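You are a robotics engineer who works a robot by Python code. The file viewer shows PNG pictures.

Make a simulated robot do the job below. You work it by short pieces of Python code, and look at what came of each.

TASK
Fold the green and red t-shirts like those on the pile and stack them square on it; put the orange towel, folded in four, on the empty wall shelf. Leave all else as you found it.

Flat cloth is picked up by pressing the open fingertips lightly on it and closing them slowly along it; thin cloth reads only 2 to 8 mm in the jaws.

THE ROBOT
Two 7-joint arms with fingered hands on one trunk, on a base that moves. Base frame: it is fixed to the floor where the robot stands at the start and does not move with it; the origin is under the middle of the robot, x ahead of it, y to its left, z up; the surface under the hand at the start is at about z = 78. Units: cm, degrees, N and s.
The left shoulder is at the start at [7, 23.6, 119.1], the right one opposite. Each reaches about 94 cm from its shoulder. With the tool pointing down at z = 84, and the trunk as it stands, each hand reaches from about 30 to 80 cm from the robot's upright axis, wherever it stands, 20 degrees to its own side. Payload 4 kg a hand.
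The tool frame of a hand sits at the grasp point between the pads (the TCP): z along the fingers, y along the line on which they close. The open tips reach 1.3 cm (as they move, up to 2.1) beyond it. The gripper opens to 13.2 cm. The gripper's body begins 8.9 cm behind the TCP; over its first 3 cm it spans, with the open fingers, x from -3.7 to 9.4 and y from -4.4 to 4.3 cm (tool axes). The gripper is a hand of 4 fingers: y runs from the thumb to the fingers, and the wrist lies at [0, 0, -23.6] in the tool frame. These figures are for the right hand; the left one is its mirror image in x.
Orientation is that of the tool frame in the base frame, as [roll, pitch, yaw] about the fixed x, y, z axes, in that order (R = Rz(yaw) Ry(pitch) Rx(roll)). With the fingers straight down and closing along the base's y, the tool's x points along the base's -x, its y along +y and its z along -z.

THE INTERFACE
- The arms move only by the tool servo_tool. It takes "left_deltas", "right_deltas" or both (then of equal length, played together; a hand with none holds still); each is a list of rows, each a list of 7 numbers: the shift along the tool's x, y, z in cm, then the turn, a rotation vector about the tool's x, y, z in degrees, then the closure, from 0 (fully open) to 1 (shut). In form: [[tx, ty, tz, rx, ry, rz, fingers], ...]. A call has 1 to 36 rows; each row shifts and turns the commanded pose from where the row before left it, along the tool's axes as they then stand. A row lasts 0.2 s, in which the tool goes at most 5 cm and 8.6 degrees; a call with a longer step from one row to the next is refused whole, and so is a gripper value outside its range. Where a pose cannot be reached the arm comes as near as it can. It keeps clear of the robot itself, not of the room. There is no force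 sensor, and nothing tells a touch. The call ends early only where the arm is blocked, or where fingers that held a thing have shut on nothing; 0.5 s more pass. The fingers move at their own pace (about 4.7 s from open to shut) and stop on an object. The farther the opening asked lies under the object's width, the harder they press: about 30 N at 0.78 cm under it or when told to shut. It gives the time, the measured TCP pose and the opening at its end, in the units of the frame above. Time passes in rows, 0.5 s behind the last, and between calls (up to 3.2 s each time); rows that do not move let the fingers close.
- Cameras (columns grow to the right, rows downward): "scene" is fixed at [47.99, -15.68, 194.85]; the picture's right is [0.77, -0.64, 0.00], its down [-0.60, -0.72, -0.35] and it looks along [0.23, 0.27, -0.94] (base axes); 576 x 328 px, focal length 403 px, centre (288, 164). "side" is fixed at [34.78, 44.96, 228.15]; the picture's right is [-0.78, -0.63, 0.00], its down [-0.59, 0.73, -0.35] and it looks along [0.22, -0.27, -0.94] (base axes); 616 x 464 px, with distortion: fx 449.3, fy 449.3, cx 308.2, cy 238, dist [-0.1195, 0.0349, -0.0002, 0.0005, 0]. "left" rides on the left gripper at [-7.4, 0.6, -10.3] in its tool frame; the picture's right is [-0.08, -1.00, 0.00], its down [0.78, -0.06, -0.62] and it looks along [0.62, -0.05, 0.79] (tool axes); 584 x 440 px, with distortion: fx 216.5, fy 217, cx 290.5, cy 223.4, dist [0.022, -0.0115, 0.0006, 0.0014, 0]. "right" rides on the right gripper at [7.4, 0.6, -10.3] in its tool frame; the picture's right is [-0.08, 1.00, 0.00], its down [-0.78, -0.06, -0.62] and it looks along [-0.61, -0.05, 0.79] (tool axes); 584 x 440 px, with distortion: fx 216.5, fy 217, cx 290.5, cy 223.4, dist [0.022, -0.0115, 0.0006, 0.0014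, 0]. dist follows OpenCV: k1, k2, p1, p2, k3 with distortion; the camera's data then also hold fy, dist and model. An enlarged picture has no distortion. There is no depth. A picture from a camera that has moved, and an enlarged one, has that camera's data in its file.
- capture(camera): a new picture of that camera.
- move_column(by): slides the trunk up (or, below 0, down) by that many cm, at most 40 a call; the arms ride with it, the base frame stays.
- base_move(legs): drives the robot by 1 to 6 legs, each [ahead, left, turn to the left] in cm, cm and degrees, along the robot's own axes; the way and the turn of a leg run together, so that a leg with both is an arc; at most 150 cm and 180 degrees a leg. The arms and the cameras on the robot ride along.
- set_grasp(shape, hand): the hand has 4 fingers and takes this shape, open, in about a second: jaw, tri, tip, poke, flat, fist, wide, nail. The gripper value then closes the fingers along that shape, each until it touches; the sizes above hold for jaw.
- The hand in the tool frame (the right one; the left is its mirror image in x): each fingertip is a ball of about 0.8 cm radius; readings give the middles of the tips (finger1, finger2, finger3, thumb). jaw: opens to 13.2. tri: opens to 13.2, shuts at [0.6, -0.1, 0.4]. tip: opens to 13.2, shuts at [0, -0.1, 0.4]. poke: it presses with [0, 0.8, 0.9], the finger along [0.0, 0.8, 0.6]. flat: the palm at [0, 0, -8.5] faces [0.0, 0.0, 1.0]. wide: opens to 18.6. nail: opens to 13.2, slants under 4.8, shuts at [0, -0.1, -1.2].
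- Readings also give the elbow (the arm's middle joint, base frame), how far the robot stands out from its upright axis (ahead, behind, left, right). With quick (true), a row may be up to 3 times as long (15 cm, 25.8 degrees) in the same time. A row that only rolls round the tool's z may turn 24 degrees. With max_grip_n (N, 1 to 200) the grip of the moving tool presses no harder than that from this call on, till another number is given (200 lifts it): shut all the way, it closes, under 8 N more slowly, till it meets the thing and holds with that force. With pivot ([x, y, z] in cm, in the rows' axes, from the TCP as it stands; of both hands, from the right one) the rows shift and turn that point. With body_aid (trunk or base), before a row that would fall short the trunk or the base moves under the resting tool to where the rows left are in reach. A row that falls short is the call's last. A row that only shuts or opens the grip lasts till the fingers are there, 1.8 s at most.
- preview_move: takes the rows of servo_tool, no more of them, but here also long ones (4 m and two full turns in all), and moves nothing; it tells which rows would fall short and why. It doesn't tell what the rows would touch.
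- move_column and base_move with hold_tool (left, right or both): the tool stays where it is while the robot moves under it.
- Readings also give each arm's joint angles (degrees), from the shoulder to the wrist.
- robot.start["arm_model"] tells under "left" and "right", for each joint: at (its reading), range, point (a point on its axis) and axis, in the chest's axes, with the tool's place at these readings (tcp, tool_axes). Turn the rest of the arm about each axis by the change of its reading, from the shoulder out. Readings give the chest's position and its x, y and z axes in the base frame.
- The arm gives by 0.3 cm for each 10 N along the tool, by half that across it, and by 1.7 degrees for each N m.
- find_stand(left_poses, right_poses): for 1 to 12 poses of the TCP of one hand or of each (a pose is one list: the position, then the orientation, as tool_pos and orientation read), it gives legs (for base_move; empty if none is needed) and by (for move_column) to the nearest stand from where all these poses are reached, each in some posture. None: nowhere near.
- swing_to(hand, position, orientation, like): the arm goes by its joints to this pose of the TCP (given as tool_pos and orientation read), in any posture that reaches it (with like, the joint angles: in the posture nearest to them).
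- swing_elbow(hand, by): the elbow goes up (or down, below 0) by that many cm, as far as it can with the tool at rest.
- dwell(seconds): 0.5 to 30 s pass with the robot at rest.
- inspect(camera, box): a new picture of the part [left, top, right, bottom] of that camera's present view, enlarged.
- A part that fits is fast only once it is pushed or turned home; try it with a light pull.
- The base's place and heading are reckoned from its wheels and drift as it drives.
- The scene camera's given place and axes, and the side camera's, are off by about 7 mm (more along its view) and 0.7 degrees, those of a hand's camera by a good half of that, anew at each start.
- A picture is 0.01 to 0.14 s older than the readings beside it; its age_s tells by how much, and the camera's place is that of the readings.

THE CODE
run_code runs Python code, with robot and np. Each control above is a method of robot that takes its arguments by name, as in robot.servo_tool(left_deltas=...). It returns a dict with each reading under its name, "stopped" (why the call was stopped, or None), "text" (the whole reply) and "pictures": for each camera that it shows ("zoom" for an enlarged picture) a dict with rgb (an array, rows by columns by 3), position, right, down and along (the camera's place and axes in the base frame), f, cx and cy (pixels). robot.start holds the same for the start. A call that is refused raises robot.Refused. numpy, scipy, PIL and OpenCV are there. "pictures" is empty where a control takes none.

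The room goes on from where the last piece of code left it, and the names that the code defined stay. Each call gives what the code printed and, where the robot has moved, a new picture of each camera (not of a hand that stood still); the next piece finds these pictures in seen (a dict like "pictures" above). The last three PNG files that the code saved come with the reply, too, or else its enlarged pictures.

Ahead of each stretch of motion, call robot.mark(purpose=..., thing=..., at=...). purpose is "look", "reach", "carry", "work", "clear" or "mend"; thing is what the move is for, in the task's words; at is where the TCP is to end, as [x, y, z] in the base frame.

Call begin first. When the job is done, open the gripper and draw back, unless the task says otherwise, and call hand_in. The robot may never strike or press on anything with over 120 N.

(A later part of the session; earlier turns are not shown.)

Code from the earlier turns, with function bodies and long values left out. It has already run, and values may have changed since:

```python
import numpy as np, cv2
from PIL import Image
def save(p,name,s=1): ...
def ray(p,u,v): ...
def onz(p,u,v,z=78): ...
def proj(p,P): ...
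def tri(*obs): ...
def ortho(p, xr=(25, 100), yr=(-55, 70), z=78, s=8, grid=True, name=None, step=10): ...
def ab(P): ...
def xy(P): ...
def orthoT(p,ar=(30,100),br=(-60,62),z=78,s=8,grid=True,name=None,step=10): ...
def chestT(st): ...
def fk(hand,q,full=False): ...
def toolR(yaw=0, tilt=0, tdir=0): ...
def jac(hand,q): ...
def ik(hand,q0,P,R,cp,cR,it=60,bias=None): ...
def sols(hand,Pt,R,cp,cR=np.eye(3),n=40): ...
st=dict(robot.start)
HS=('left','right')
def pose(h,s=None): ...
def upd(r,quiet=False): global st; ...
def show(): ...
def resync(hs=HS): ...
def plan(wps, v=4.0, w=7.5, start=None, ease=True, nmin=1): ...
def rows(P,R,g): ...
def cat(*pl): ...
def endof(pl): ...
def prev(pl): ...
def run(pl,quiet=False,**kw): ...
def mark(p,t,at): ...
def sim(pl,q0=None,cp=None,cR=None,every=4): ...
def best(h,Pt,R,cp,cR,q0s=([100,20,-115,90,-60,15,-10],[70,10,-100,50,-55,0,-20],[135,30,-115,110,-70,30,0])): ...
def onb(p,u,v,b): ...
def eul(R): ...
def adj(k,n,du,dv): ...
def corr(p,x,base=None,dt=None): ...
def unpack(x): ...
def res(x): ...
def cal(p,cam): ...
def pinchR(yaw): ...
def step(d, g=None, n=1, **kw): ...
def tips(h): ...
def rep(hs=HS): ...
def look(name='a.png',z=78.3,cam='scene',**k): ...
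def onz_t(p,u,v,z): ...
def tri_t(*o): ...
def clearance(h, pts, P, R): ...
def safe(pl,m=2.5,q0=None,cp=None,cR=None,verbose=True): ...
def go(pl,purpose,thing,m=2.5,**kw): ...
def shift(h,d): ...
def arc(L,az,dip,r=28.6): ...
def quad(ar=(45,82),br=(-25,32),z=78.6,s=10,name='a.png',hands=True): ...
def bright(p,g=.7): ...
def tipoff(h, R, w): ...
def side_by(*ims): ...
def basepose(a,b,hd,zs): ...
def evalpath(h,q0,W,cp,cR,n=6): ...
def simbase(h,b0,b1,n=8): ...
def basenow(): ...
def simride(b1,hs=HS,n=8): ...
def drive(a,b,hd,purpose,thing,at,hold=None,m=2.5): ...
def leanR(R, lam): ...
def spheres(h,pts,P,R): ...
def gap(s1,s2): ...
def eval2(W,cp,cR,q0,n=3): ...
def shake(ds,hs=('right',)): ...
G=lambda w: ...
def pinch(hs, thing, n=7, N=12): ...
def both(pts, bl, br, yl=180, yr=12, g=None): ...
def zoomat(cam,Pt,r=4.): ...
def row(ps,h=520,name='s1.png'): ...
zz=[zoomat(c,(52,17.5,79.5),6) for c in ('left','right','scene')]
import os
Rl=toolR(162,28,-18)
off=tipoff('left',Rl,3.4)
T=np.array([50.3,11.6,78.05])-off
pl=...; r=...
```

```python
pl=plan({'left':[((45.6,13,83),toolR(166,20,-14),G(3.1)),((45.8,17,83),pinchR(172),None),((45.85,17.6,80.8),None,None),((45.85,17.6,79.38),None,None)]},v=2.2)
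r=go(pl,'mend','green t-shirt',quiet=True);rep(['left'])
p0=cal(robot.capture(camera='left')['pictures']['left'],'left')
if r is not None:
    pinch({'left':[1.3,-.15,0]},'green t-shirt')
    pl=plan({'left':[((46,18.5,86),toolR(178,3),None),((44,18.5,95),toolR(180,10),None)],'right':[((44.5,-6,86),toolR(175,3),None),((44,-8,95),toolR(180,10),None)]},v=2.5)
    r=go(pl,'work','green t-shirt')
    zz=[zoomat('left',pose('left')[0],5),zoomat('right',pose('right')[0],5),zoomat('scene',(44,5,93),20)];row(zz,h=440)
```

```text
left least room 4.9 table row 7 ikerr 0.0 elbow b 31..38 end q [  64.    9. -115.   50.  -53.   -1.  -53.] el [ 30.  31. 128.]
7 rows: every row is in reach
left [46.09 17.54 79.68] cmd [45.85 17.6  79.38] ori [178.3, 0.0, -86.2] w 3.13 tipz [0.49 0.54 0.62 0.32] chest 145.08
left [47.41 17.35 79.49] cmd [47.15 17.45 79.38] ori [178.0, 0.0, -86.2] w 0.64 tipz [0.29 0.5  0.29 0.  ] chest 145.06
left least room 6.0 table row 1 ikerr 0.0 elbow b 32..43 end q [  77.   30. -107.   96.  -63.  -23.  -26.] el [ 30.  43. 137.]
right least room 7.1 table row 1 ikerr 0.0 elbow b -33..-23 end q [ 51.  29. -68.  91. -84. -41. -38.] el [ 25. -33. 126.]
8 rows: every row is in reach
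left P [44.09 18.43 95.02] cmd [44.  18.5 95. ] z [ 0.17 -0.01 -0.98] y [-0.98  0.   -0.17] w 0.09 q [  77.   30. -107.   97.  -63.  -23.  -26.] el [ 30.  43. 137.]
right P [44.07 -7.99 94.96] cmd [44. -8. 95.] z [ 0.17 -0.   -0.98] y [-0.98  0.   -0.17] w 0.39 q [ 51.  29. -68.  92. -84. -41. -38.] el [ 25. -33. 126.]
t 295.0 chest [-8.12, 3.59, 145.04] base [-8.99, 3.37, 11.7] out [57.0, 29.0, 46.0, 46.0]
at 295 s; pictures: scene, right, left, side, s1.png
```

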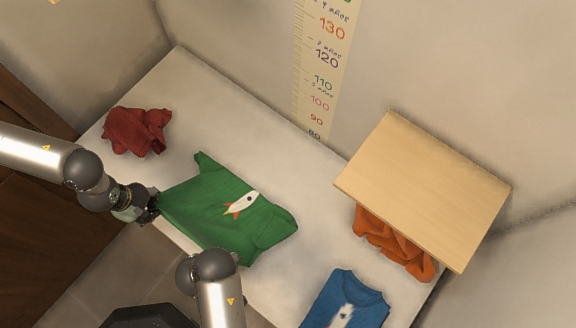

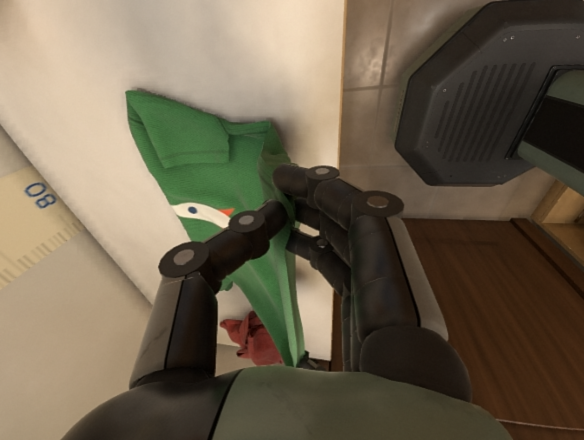

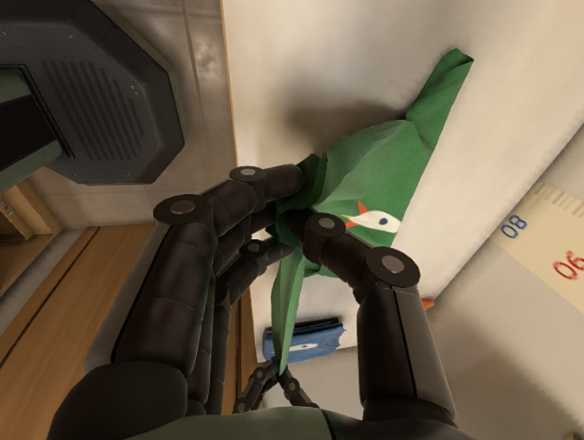

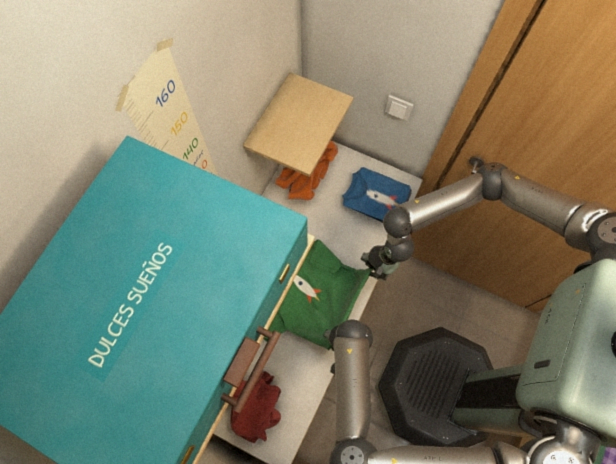

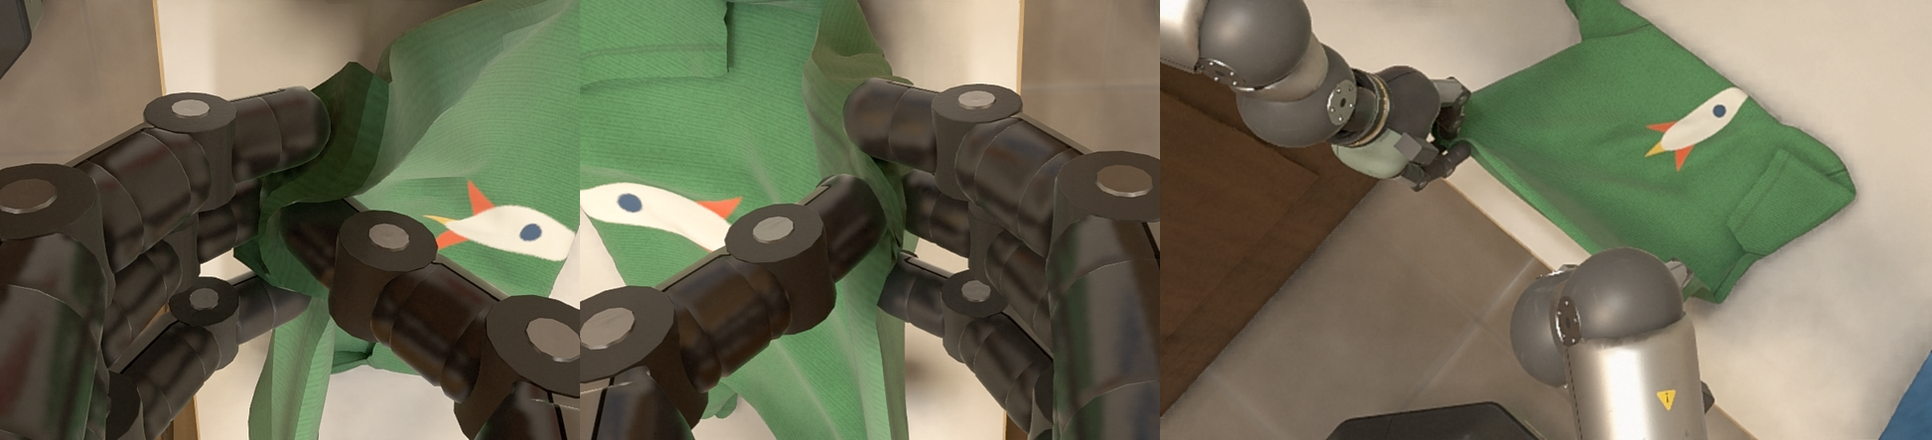

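```python
pl=plan(both([(44,108,22),(45,124,38)],18.5,-8.5,180,180),v=3.5)
safe(pl);prev(pl)
mark('work','green t-shirt',(44,-8,95));upd(robot.swing_elbow(hand='right',by=10),True);resync(['right']);show()
pl=plan(both([(44,108,22),(45,124,38)],18.5,-8.5,180,180),v=3.5)
r=go(pl,'work','green t-shirt')
zz=[zoomat('side',(45,5,105),32),zoomat('scene',(45,5,105),32)];row(zz,h=700)
```

```text
left least room 10.4 leftwall row 7 ikerr 0.0 elbow b 44..46 end q [ 110.   35. -101.  133.  -84.  -26.    8.] el [ 28.  46. 155.]
right least room 12.8 rightwall row 5 ikerr 0.0 elbow b -36..-34 end q [ 110.   35. -102.  133.  -84.  -25.    8.] el [ 28. -36. 155.]
10 rows: every row is in reach
left P [44.13 18.45 94.99] cmd [44.  18.5 95. ] z [ 0.17 -0.01 -0.99] y [-0.99  0.   -0.17] w 0.09 q [  77.   30. -107.   97.  -63.  -23.  -26.] el [ 30.  43. 137.]
right P [44.1  -7.94 94.97] cmd [44.1  -7.94 94.97] z [ 0.17 -0.   -0.98] y [-0.98  0.   -0.17] w 0.39 q [  75.   30. -104.   96.  -65.  -24.  -26.] el [ 30. -33. 136.]
t 296.8 chest [-8.05, 3.62, 145.12] base [-8.99, 3.37, 11.7] out [57.0, 29.0, 46.0, 45.0]
left least room 10.4 leftwall row 7 ikerr 0.0 elbow b 44..46 end q [ 110.   35. -102.  133.  -84.  -26.    8.] el [ 28.  46. 155.]
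right least room 12.9 rightwall row 6 ikerr 0.0 elbow b -36..-34 end q [ 110.   35. -102.  133.  -84.  -26.    8.] el [ 28. -36. 155.]
10 rows: every row is in reach
left P [ 45.18  18.37 124.1 ] cmd [ 45.   18.5 124. ] z [ 0.62 -0.   -0.78] y [-0.78 -0.   -0.62] w 0.09 q [ 122.   31. -116.  134.  -72.  -23.   10.] el [ 26.  44. 161.]
right P [ 44.98  -8.61 124.1 ] cmd [ 45.   -8.5 124. ] z [ 0.61  0.   -0.79] y [-0.79 -0.01 -0.61] w 0.37 q [ 122.   32. -115.  134.  -72.  -23.    9.] el [ 26. -34. 160.]
t 299.4 chest [-8.18, 3.54, 145.15] base [-9.0, 3.37, 11.7] out [55.0, 29.0, 46.0, 47.0]
at 300 s; pictures: scene, right, left, side
```

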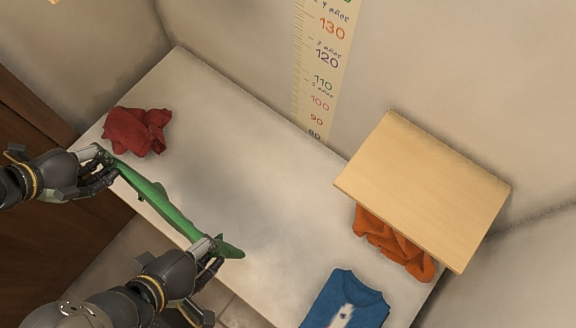

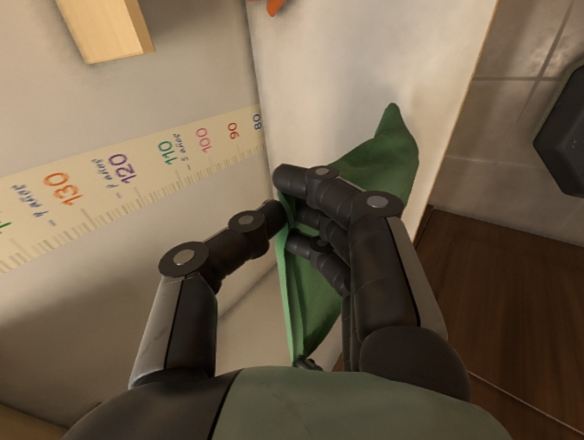

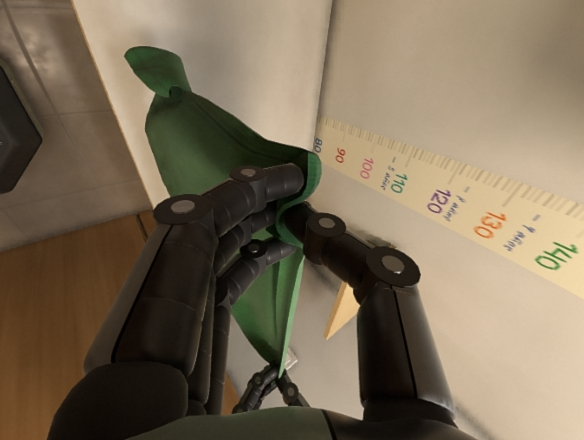

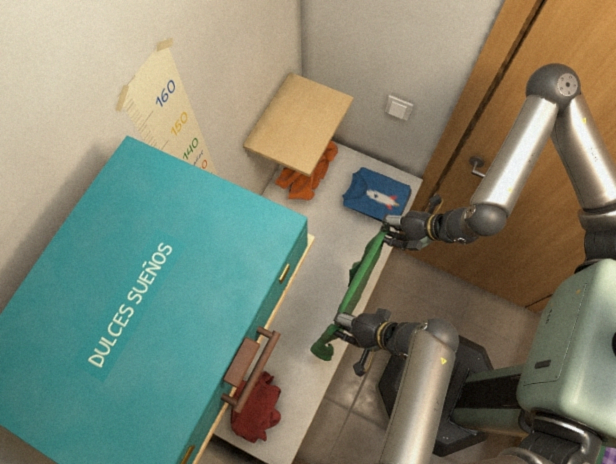

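```python
drive(-15,3.5,0,'work','green t-shirt',(38,17,124))
bl=pose('left')[0][1];br=pose('right')[0][1];print(bl,br)
pl=plan(both([(35.5,116,30),(34.5,96,15),(35.5,84,12)],17,-10,180,180),v=4)
pl2=plan(both([(41,81.4,14),(53,81.1,22)],17,-10,180,180),v=2.5,start=endof(pl))
r=go(cat(pl,pl2),'work','green t-shirt',quiet=True)
if r is not None and not r['stopped']:
    drive(7,3.5,0,'work','green t-shirt',(75,17,81.1));show()
    Z=quad(ar=(30,85),br=(-28,36),s=12,hands=False)
```

```text
left riding: room 13.0 leftwall tcp [ 37.6  16.6 124.4]
right riding: room 13.0 rightwall tcp [ 37.4 -10.4 124.5]
base [-14.63   3.17   0.1  145.17]
16.766941341951675 -10.143657070762124
left least room 6.0 table row 21 ikerr 0.0 elbow b 27..42 end q [  66.    3. -133.   38.  -29.   -2.  -37.] el [ 23.  27. 129.]
right least room 6.0 table row 21 ikerr 0.0 elbow b -36..-20 end q [  66.    3. -133.   38.  -29.   -3.  -38.] el [ 23. -20. 129.]
21 rows: every row is in reach
left riding: room 6.2 table tcp [74.9 16.9 81.3]
right riding: room 5.2 wallshelf tcp [ 74.7 -10.1  81.3]
base [  6.98   3.92   0.2  145.14]
left P [74.88 17.45 80.67] cmd [74.88 17.45 80.67] z [ 0.36 -0.   -0.93] y [-0.93  0.   -0.36] w 0.07 q [  64.    6. -123.   39.  -32.   -7.  -46.] el [ 44.  28. 129.]
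right P [74.86 -9.51 80.7 ] cmd [74.86 -9.51 80.7 ] z [ 0.36 -0.   -0.93] y [-0.93 -0.   -0.36] w 0.32 q [  65.    6. -124.   40.  -32.   -7.  -45.] el [ 45. -21. 129.]
t 310.0 chest [6.61, 5.28, 145.14] base [6.02, 5.27, 12.1] out [72.0, 29.0, 33.0, 33.0]
at 310 s; pictures: scene, right, left, side, a.png
```

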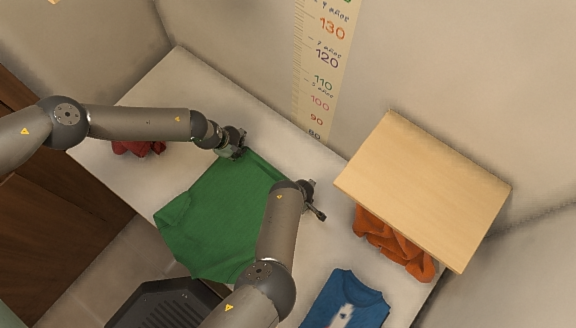

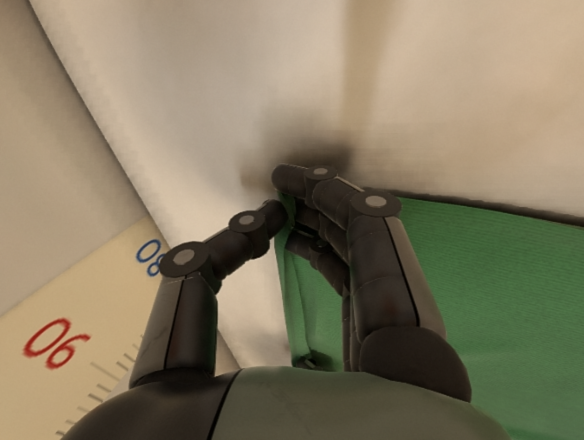

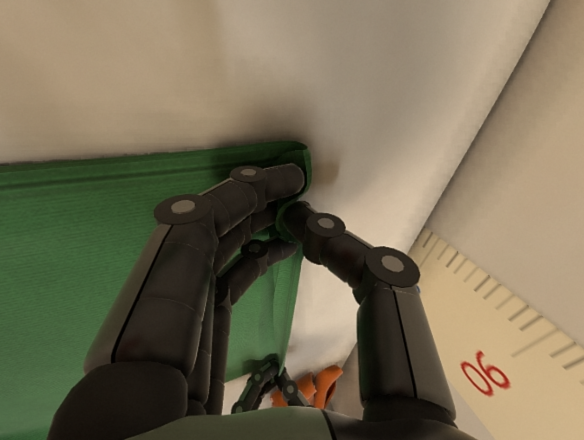

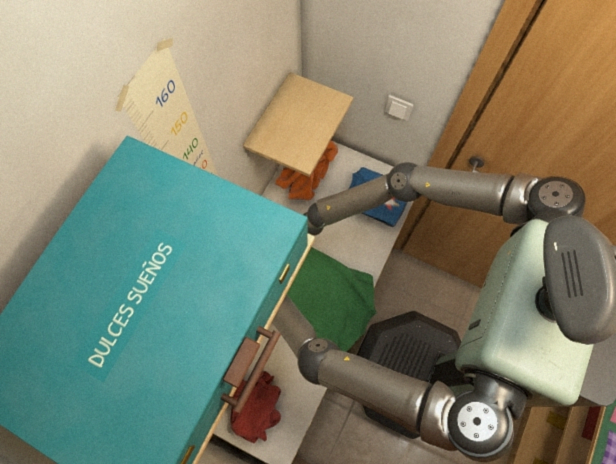

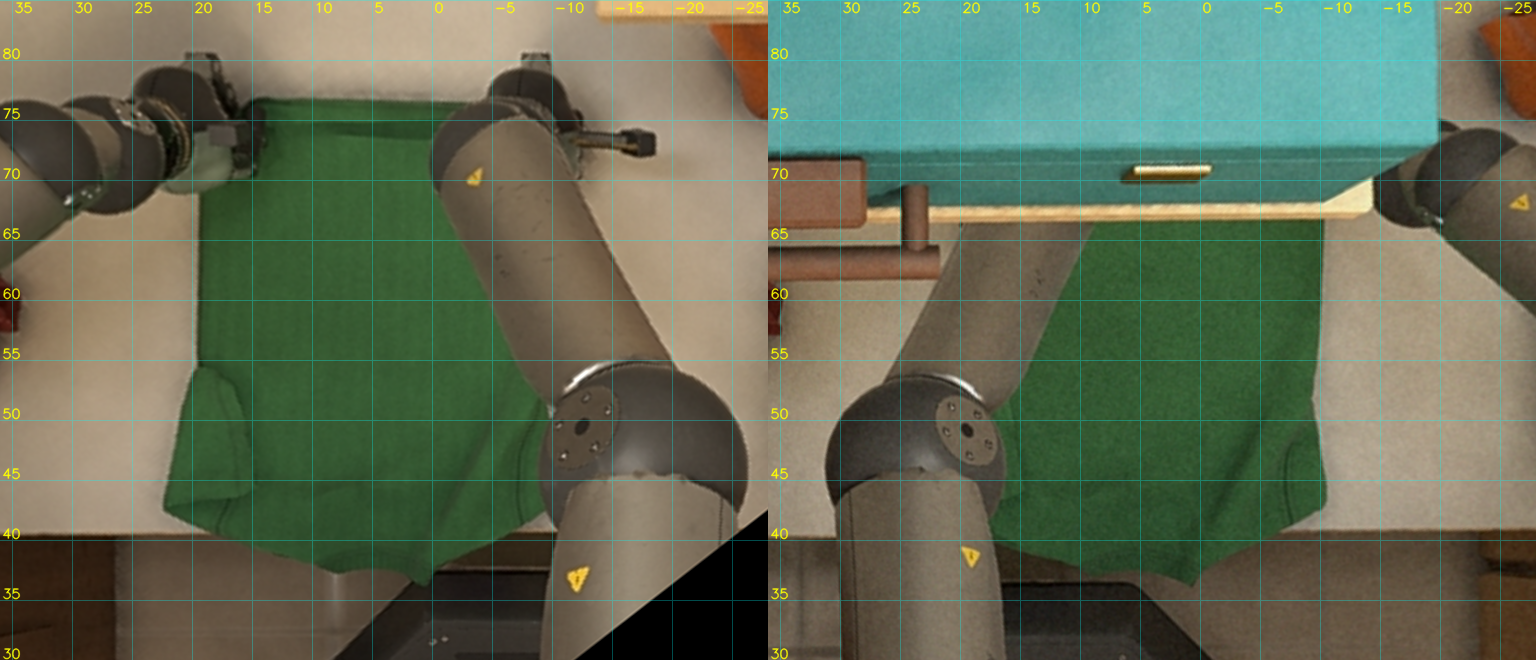

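```python
zz=[zoomat('side',(48,-7,79),12),zoomat('scene',(48,18,79),12)];row(zz,h=640)
zz2=[zoomat('right',(66,-9,79),12),zoomat('left',(68,18,79),12)];row(zz2,h=600,name='s2.png')
```

```text
at 310 s; pictures: s1.png, s2.png
```

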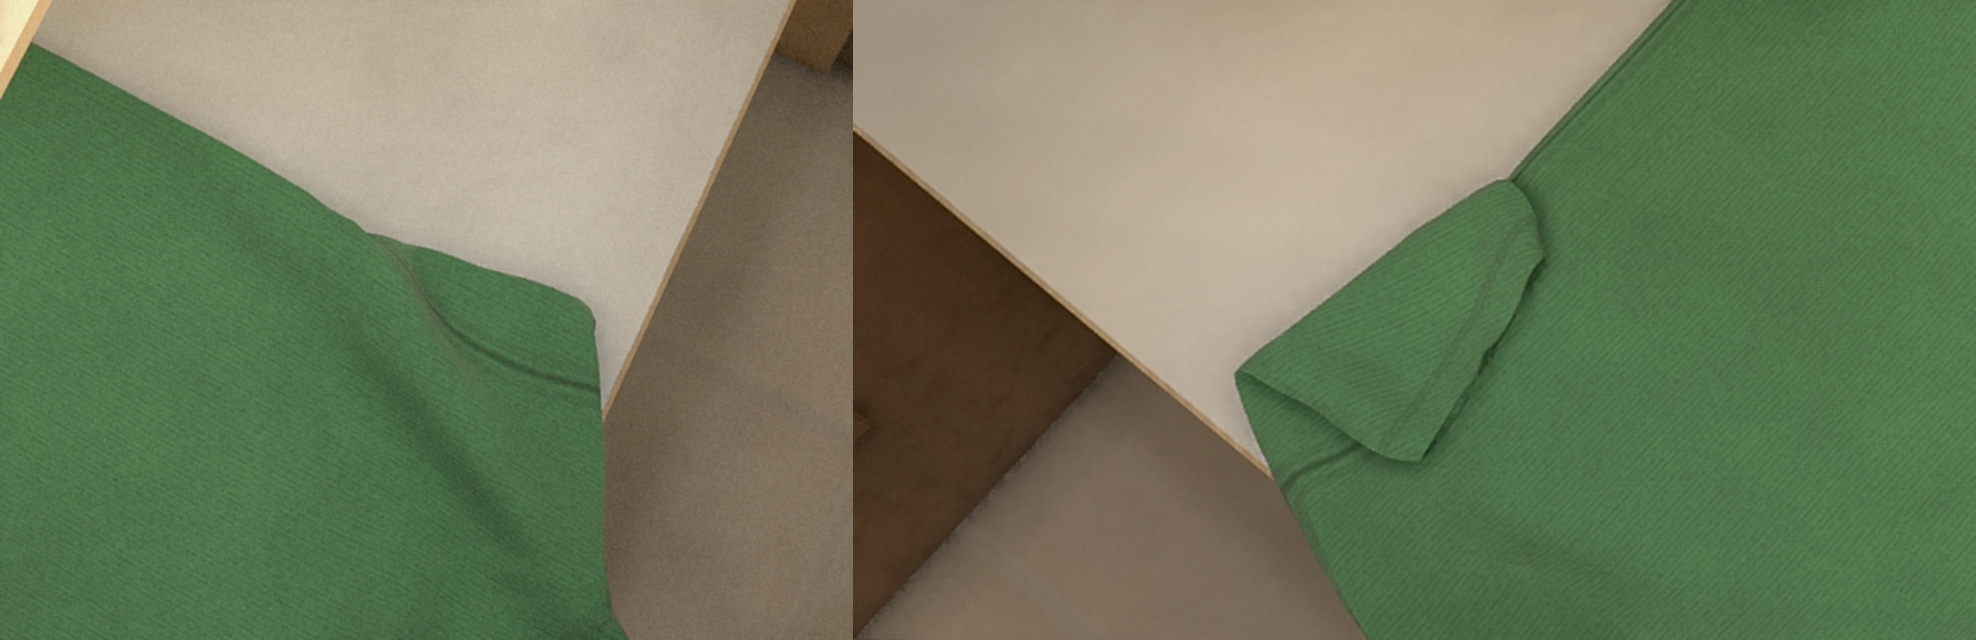

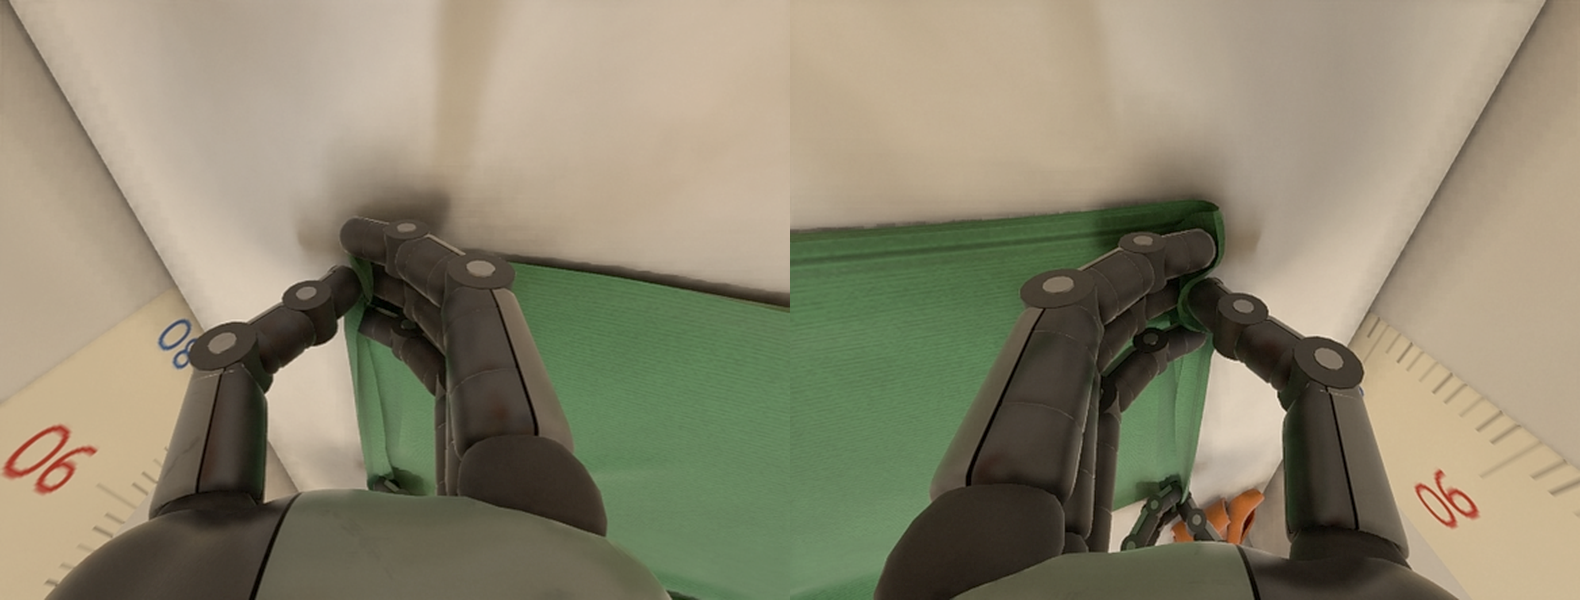

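```python
def RR(h,yaw,fw,lean):
    # yaw and lean given for the right hand (lean>0: fingers point inward); mirrored for the left
    s=1 if h=='right' else -1
    return toolR(s*yaw,np.hypot(fw,lean),np.degrees(np.arctan2(s*lean,fw)))
def foldW(a0,a1,fl,fr,bl,br,fw1=36):
    W={}
    for h,f,b0 in (('left',fl,bl),('right',fr,br)):
        d=b0-f;e=f-d*.87
        W[h]=[((a0,b0,80.7),RR(h,180,22,0)),((a0+.3,f+d*.75,83.3),RR(h,140,22,4)),((a0+.3,f+d*.1,84.3),RR(h,100,22,10)),((a0+.8,f-d*.55,83.5),RR(h,62,23,16)),((a0+2,e,82),RR(h,30,25,22)),((a1,e,81.6),RR(h,30,fw1,22))]
    return W
W=foldW(74.9,84,13.2,-4.8,17.45,-9.5)
for zs in (145,135,128,120):
    cp,cR=basepose(7,3.9,0,zs);o=eval2(W,cp,cR,{h:st[h+'_joint angles'] for h in HS});print(zs,o)
```

```text
145 ((np.float64(2.9669643877622836), 'wallshelf'), np.float64(2.8285728734008795), np.float64(-0.03235561847916468), {'left': array([  56.6 ,   -1.22, -132.67,   17.  ,    0.47,    9.45,  114.45]), 'right': array([  57.37,   -2.11, -135.38,   18.12,    0.53,    8.12,  117.34])})
135 ((np.float64(2.193828417964916), 'wallshelf'), np.float64(0.004260734803661472), np.float64(-0.03235561847916468), {'left': array([ 52.2 ,  12.35, -67.67,  41.56, -25.76, -13.44,  58.33]), 'right': array([ 52.79,  10.9 , -68.98,  40.59, -25.25, -13.76,  59.31])})
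128 ((np.float64(2.194002501602787), 'wallshelf'), np.float64(0.0010888548578088042), np.float64(-0.03235561847916468), {'left': array([ 57.88,  19.77, -72.35,  56.97, -31.85, -18.7 ,  70.64]), 'right': array([ 58.56,  18.33, -73.64,  56.21, -31.49, -19.16,  71.66])})
120 ((np.float64(2.6067226352142647), 'wallshelf'), np.float64(0.0006661746984173172), np.float64(-0.03235561847916468), {'left': array([ 66.39,  24.51, -75.96,  67.33, -39.64, -20.45,  82.48]), 'right': array([ 67.12,  22.96, -77.17,  66.59, -39.41, -20.92,  83.54])})
at 310 s; pictures: none, as the robot has not moved
```

```python
def foldW(a0,a1,fl,fr,bl,br,ye=50,le=20,fw1=36,db=0):
    W={}
    for h,f,b0 in (('left',fl,bl),('right',fr,br)):
        d=b0-f;e=f-d*.87
        W[h]=[((a0,b0,80.7),RR(h,180,22,0)),((a0+.3,f+d*.75,83.3),RR(h,145,22,3)),((a0+.3,f+d*.1,84.3),RR(h,110,22,le*.4)),((a0+.8,f-d*.55,83.5),RR(h,78,23,le*.7)),((a0+2,e,82),RR(h,ye,25,le)),((a1,e+db,81.6),RR(h,ye,fw1,le))]
    return W
for ye,le,fw1,zs in ((50,20,36,135),(60,17,36,135),(60,17,42,135),(60,17,42,125),(60,17,45,118),(55,20,45,125),(70,15,42,135)):
    W=foldW(74.9,83.5,13.2,-4.8,17.45,-9.5,ye,le,fw1)
    cp,cR=basepose(7,3.9,0,zs);o=eval2(W,cp,cR,{h:st[h+'_joint angles'] for h in HS});print(ye,le,fw1,zs,o[:3],o[3]['right'].round(0))
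```

```text
50 20 36 135 ((np.float64(2.831158335746852), 'wallshelf'), np.float64(0.0025909210136691283), np.float64(1.640794847083903)) [ 55.  12. -76.  44. -24. -15.  46.]
60 17 36 135 ((np.float64(3.137325154090183), 'wallshelf'), np.float64(0.002474169666310959), np.float64(2.4295644753687426)) [ 57.  11. -81.  44. -25. -18.  40.]
60 17 42 135 ((np.float64(3.137325154090183), 'wallshelf'), np.float64(0.0037751533599961525), np.float64(2.1067276174343474)) [ 54.  14. -83.  49. -15. -21.  38.]
60 17 42 125 ((np.float64(3.411432644678408), 'wallshelf'), np.float64(0.0014896912826856852), np.float64(2.1067276174343474)) [ 65.  22. -87.  68. -26. -27.  52.]
60 17 45 118 ((np.float64(3.9012425045256496), 'wallshelf'), np.float64(0.003141020495618443), np.float64(1.9401070348809473)) [ 72.  26. -89.  77. -30. -31.  60.]
55 20 45 125 ((np.float64(3.0519067889773783), 'wallshelf'), np.float64(0.0026438862808630267), np.float64(1.9204167752206676)) [ 62.  24. -85.  70. -20. -27.  53.]
70 15 42 135 ((np.float64(3.1689806044055917), 'wallshelf'), np.float64(0.0036356081230685855), np.float64(3.6232830079365552)) [ 56.  13. -87.  50. -16. -22.  32.]
at 310 s; pictures: none, as the robot has not moved
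```

```python
def column(zs,purpose,thing,at,hold=None):
    by=float(zs-st['chest position'][2]);mark(purpose,thing,at)
    upd(robot.move_column(by=by,**({'hold_tool':hold} if hold else {})),True);resync()
column(126,'work','green t-shirt',pose('left')[0],hold='both');show()
W=foldW(74.9,83.5,13.2,-4.8,17.45,-9.5,60,19,38)
pl=plan({h:[(P,R,None) for P,R in W[h][1:]] for h in HS},v=1.6,w=7)
r=go(pl,'work','green t-shirt')
Z=quad(ar=(35,90),br=(-18,28),s=13)
```

```text
left P [74.78 17.38 80.91] cmd [74.78 17.38 80.91] z [ 0.37  0.   -0.93] y [-0.93 -0.   -0.37] w 0.07 q [  87.   21. -115.   76.  -51.  -14.  -35.] el [ 47.  37. 123.]
right P [74.72 -9.49 80.92] cmd [74.72 -9.49 80.92] z [ 0.36  0.   -0.93] y [-0.93 -0.   -0.36] w 0.32 q [  88.   21. -117.   76.  -51.  -14.  -34.] el [ 47. -29. 124.]
t 313.2 chest [6.47, 5.28, 126.24] base [6.02, 5.27, 12.1] out [72.0, 29.0, 42.0, 41.0]
left least room 5.0 table row 24 ikerr 0.0 elbow b 37..39 end q [ 64.  22. -83.  64. -30. -22.  50.] el [ 44.  38. 112.]
right least room 3.1 wallshelf row 8 ikerr 0.0 elbow b -31..-29 end q [ 64.  21. -84.  63. -30. -22.  52.] el [ 45. -29. 112.]
24 rows: every row is in reach
left P [83.4   9.58 81.43] cmd [83.5  9.5 81.6] z [ 0.6  -0.3  -0.74] y [ 0.3  -0.77  0.56] w 0.0 q [ 64.  23. -82.  65. -30. -23.  50.] el [ 44.  38. 112.]
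right P [83.56 -0.67 81.49] cmd [83.5  -0.71 81.6 ] z [ 0.61  0.3  -0.74] y [0.3  0.77 0.56] w 0.02 q [ 64.  22. -84.  64. -30. -23.  51.] el [ 44. -30. 112.]
t 319.3 chest [6.45, 5.26, 126.09] base [6.02, 5.27, 12.1] out [80.0, 29.0, 42.0, 41.0]
at 319 s; pictures: scene, right, left, side, a.png
```

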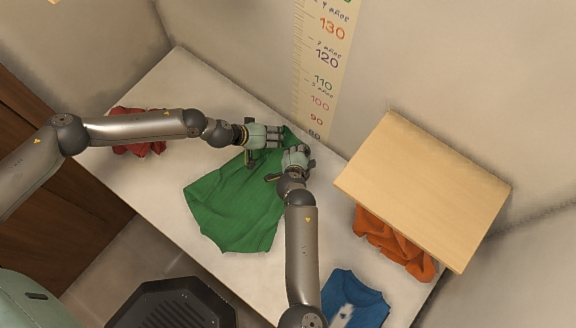

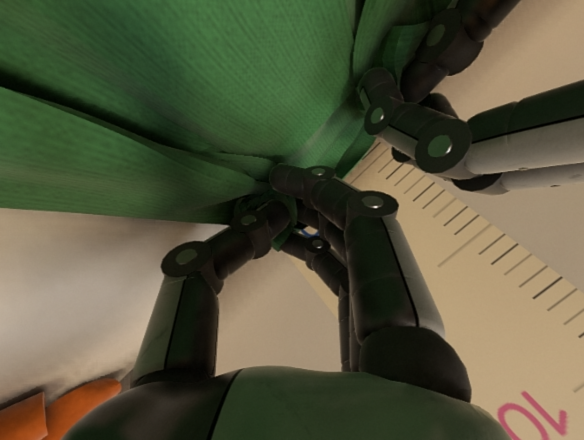

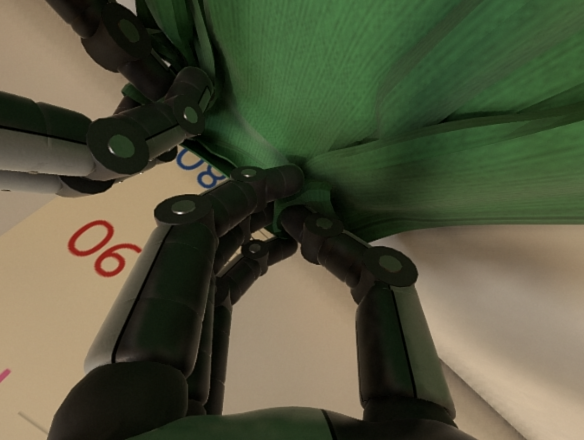

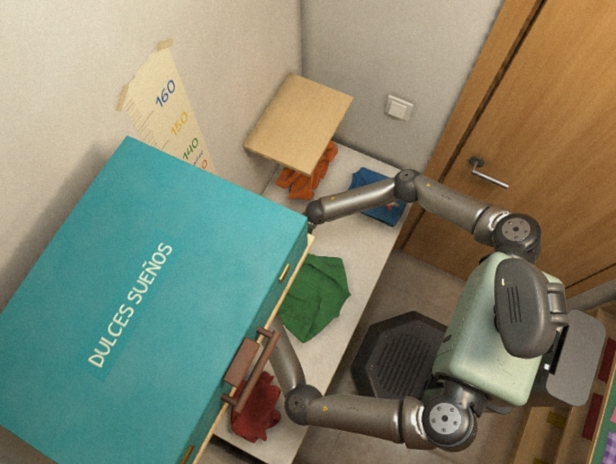

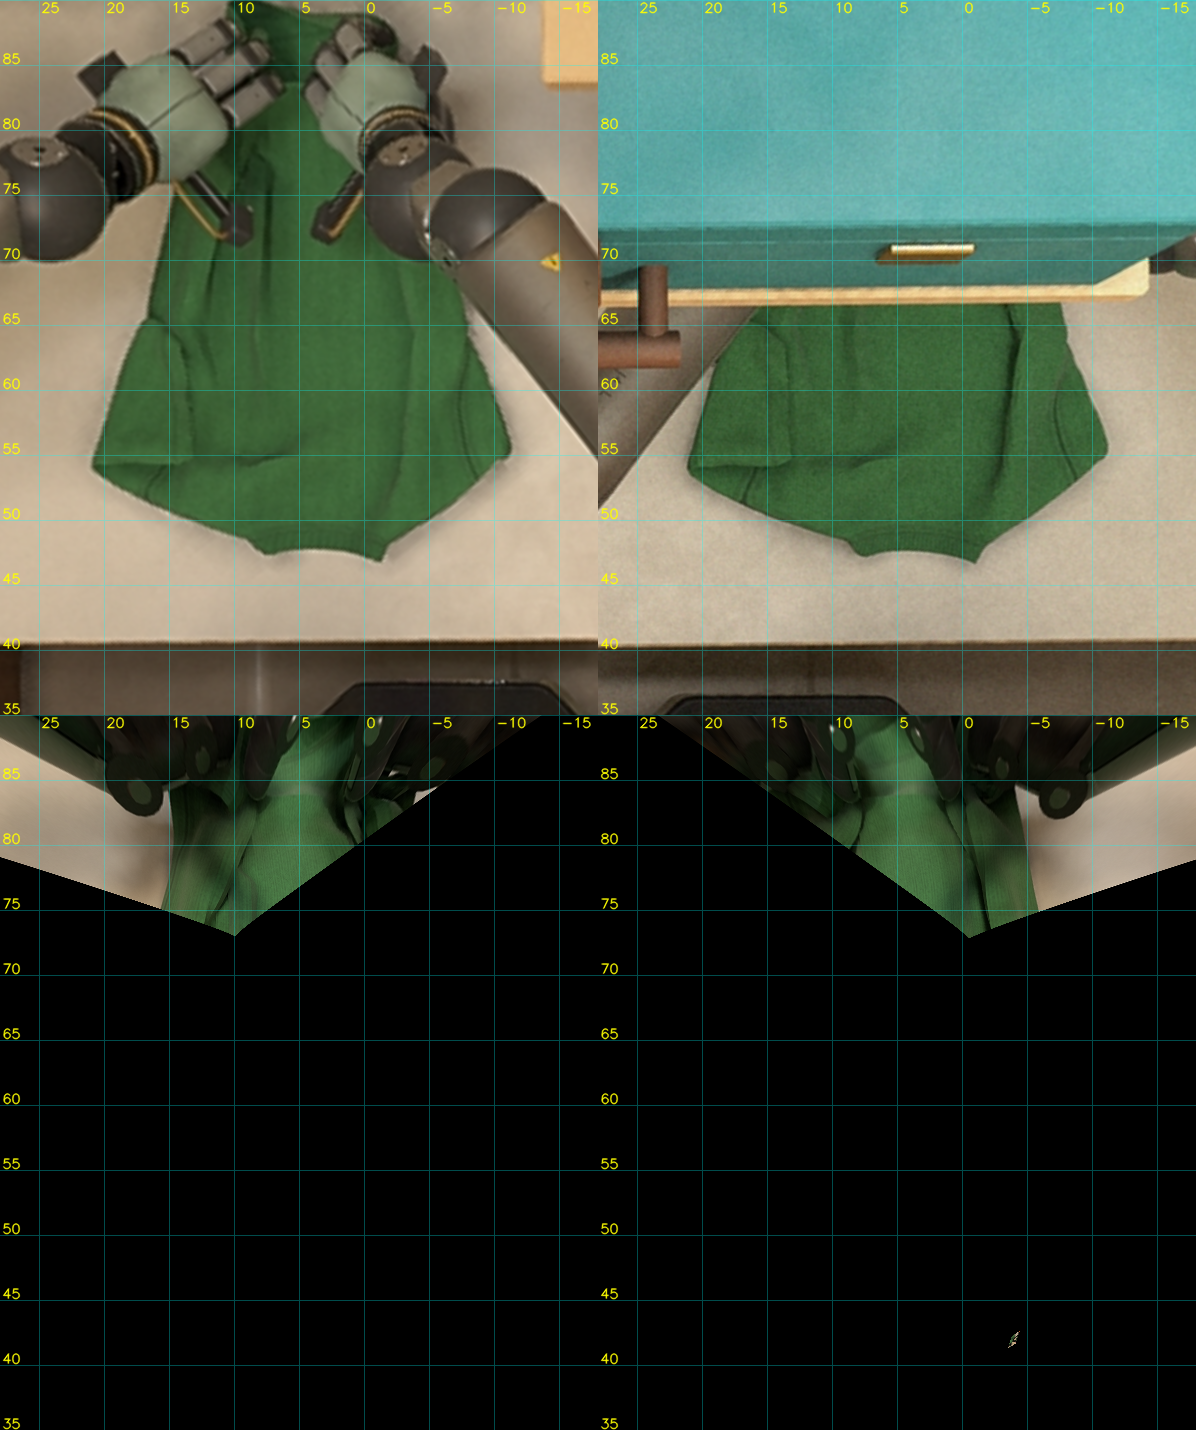

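```python
zz=[zoomat('scene',(75,5,79),18)];row(zz,h=900)
row([Z['left'],Z['right']],h=700,name='s2.png')
```

```text
at 319 s; pictures: s1.png, s2.png
```

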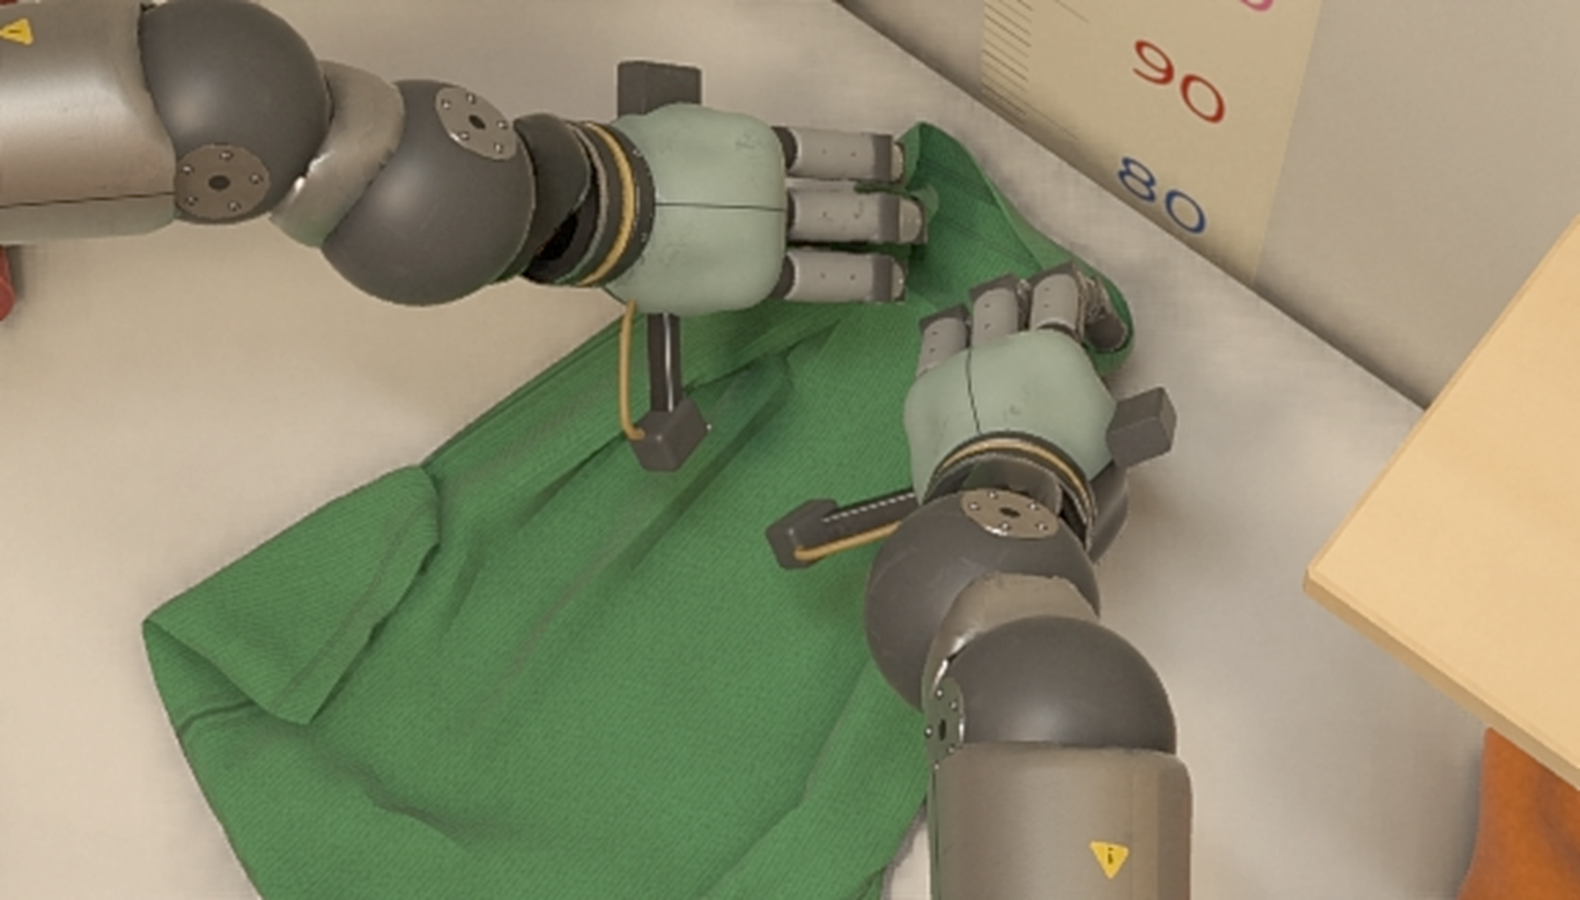

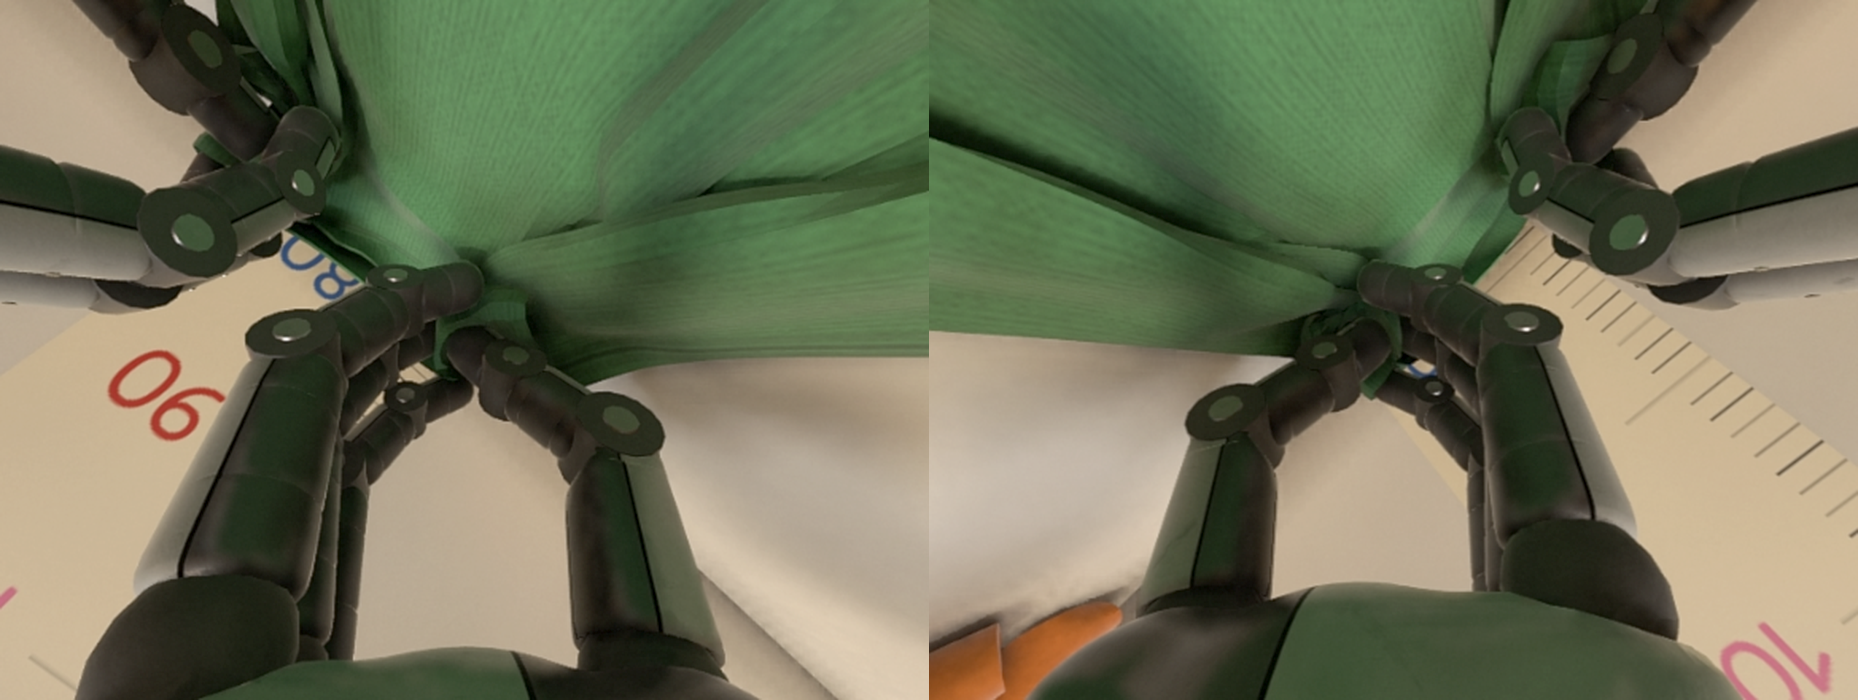

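```python
W={h:[((81,f+d*.2,85),RR(h,110,33,10),None),((77,f+d*.8,90),RR(h,160,30,2),None),((71,f+d,98),RR(h,180,30,0),None),((62,f+d,108),RR(h,180,32,0),None)] for h,f,d in (('left',13.2,5.3),('right',-4.8,-3.5))}
pl=plan(W,v=3.5,w=8)
cp,cR=basepose(-6,4.5,0,126)
for t in (35,45,55):
    W2={h:[((49,b,108),RR(h,180,32,0)),((45,b,123),RR(h,180,t,0)),((66,b,100),RR(h,180,35,0))] for h,b in (('left',18.5),('right',-8.3))}
    print(t,eval2(W2,cp,cR,{h:np.array([90,30,-115,90,-50,-20,-20]) for h in HS}))
safe(pl);prev(pl)
```

```text
35 ((np.float64(10.267724763188287), 'leftwall'), np.float64(0.018068275699051818), np.float64(17.18871775051865), {'left': array([ 105.88,   26.4 , -114.52,   88.97,  -56.46,  -16.3 ,  -28.56]), 'right': array([ 106.04,   23.94, -114.75,   88.02,  -56.97,  -16.09,  -26.9 ])})
45 ((np.float64(10.11717248333819), 'leftwall'), np.float64(0.01939013761605706), np.float64(17.04789813867255), {'left': array([ 105.26,   26.66, -113.5 ,   88.85,  -57.05,  -16.76,  -29.03]), 'right': array([ 105.56,   24.15, -113.96,   87.93,  -57.44,  -16.46,  -27.28])})
55 ((np.float64(10.430256750919131), 'leftwall'), np.float64(0.003371821674494031), np.float64(16.136996649588937), {'left': array([ 105.89,   26.4 , -114.52,   88.97,  -56.45,  -16.3 ,  -28.56]), 'right': array([ 106.3 ,   23.83, -115.18,   88.07,  -56.71,  -15.89,  -26.7 ])})
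left least room 5.3 table row 1 ikerr 0.0 elbow b 38..46 end q [ 119.   37. -106.  125.  -76.  -12.   -3.] el [ 40.  46. 140.]
right least room 2.1 wallshelf row 8 ikerr 0.0 elbow b -36..-30 end q [ 119.   32. -106.  123.  -77.  -12.    1.] el [ 42. -36. 140.]
21 rows: every row is in reach
at 319 s; pictures: scene, side
```

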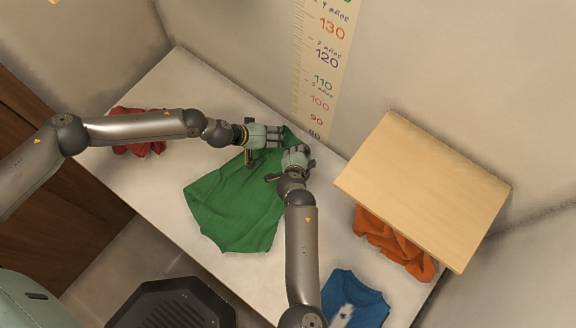

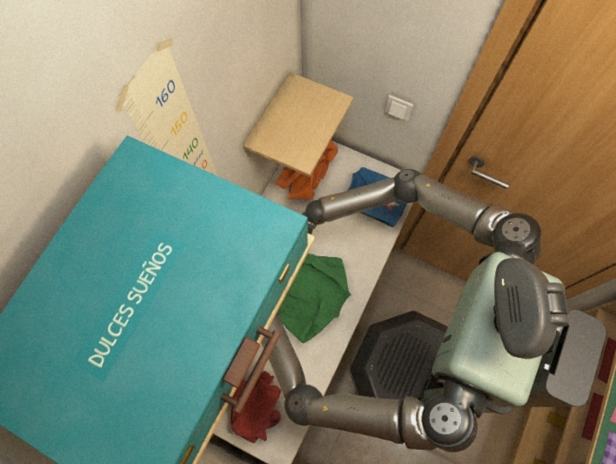

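```python
W={h:[((78.5,f+d*.2+1.5,85),RR(h,110,33,8),None),((74,f+d*.8+1.8,90),RR(h,160,32,1),None),((68,f+d+1.8,98),RR(h,180,32,0),None),((61,f+d+1,108),RR(h,180,32,0),None)] for h,f,d in (('left',13.2,5.3),('right',-4.8,-3.5))}
pl=plan(W,v=3.5,w=8)
r=go(pl,'mend','green t-shirt',quiet=True)
if r is not None and not r['stopped']:
    drive(-5,4.2,0,'mend','green t-shirt',(49,19.5,108))
    pl=plan(both([(45,125,42)],18.6,-8.4,180,180),v=4)
    r=go(pl,'mend','green t-shirt')
    zz=[zoomat('side',(45,5,100),30),zoomat('scene',(45,5,100),30)];row(zz,h=700)
    row([cal(robot.capture(camera=h)['pictures'][h],h) for h in HS],h=660,name='s2.png')
```

```text
left least room 5.3 table row 1 ikerr 0.0 elbow b 38..47 end q [ 117.   39. -103.  127.  -79.  -13.   -3.] el [ 40.  47. 139.]
right least room 4.1 wallshelf row 5 ikerr 0.0 elbow b -35..-30 end q [ 117.   31. -102.  124.  -80.  -12.    3.] el [ 43. -35. 140.]
21 rows: every row is in reach
left riding: room 10.3 leftwall tcp [ 48.9  19.6 108.4]
right riding: room 13.0 wallshelf tcp [ 48.8  -7.4 108.3]
base [ -4.89   3.94  -0.3  125.98]
left least room 10.0 leftwall row 4 ikerr 0.0 elbow b 46..47 end q [144.  38. -99. 132. -82.   5.   4.] el [ 20.  47. 149.]
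right least room 13.0 rightwall row 6 ikerr 0.0 elbow b -36..-34 end q [ 146.   34. -101.  131.  -80.    6.    6.] el [ 20. -36. 151.]
6 rows: every row is in reach
left P [ 45.1   18.56 124.95] cmd [ 45.   18.6 125. ] z [ 0.67  0.   -0.75] y [-0.75  0.   -0.67] w 0.0 q [ 153.   36. -110.  133.  -73.    8.    5.] el [ 16.  46. 152.]
right P [ 45.05  -8.45 124.94] cmd [ 45.   -8.4 125. ] z [ 0.67  0.   -0.74] y [-0.74  0.   -0.67] w 0.0 q [ 152.   33. -108.  132.  -73.    8.    7.] el [ 17. -36. 153.]
t 328.5 chest [-5.32, 3.15, 125.95] base [-5.58, 2.85, 11.6] out [52.0, 29.0, 49.0, 47.0]
at 330 s; pictures: scene, right, left, side, s2.png
```

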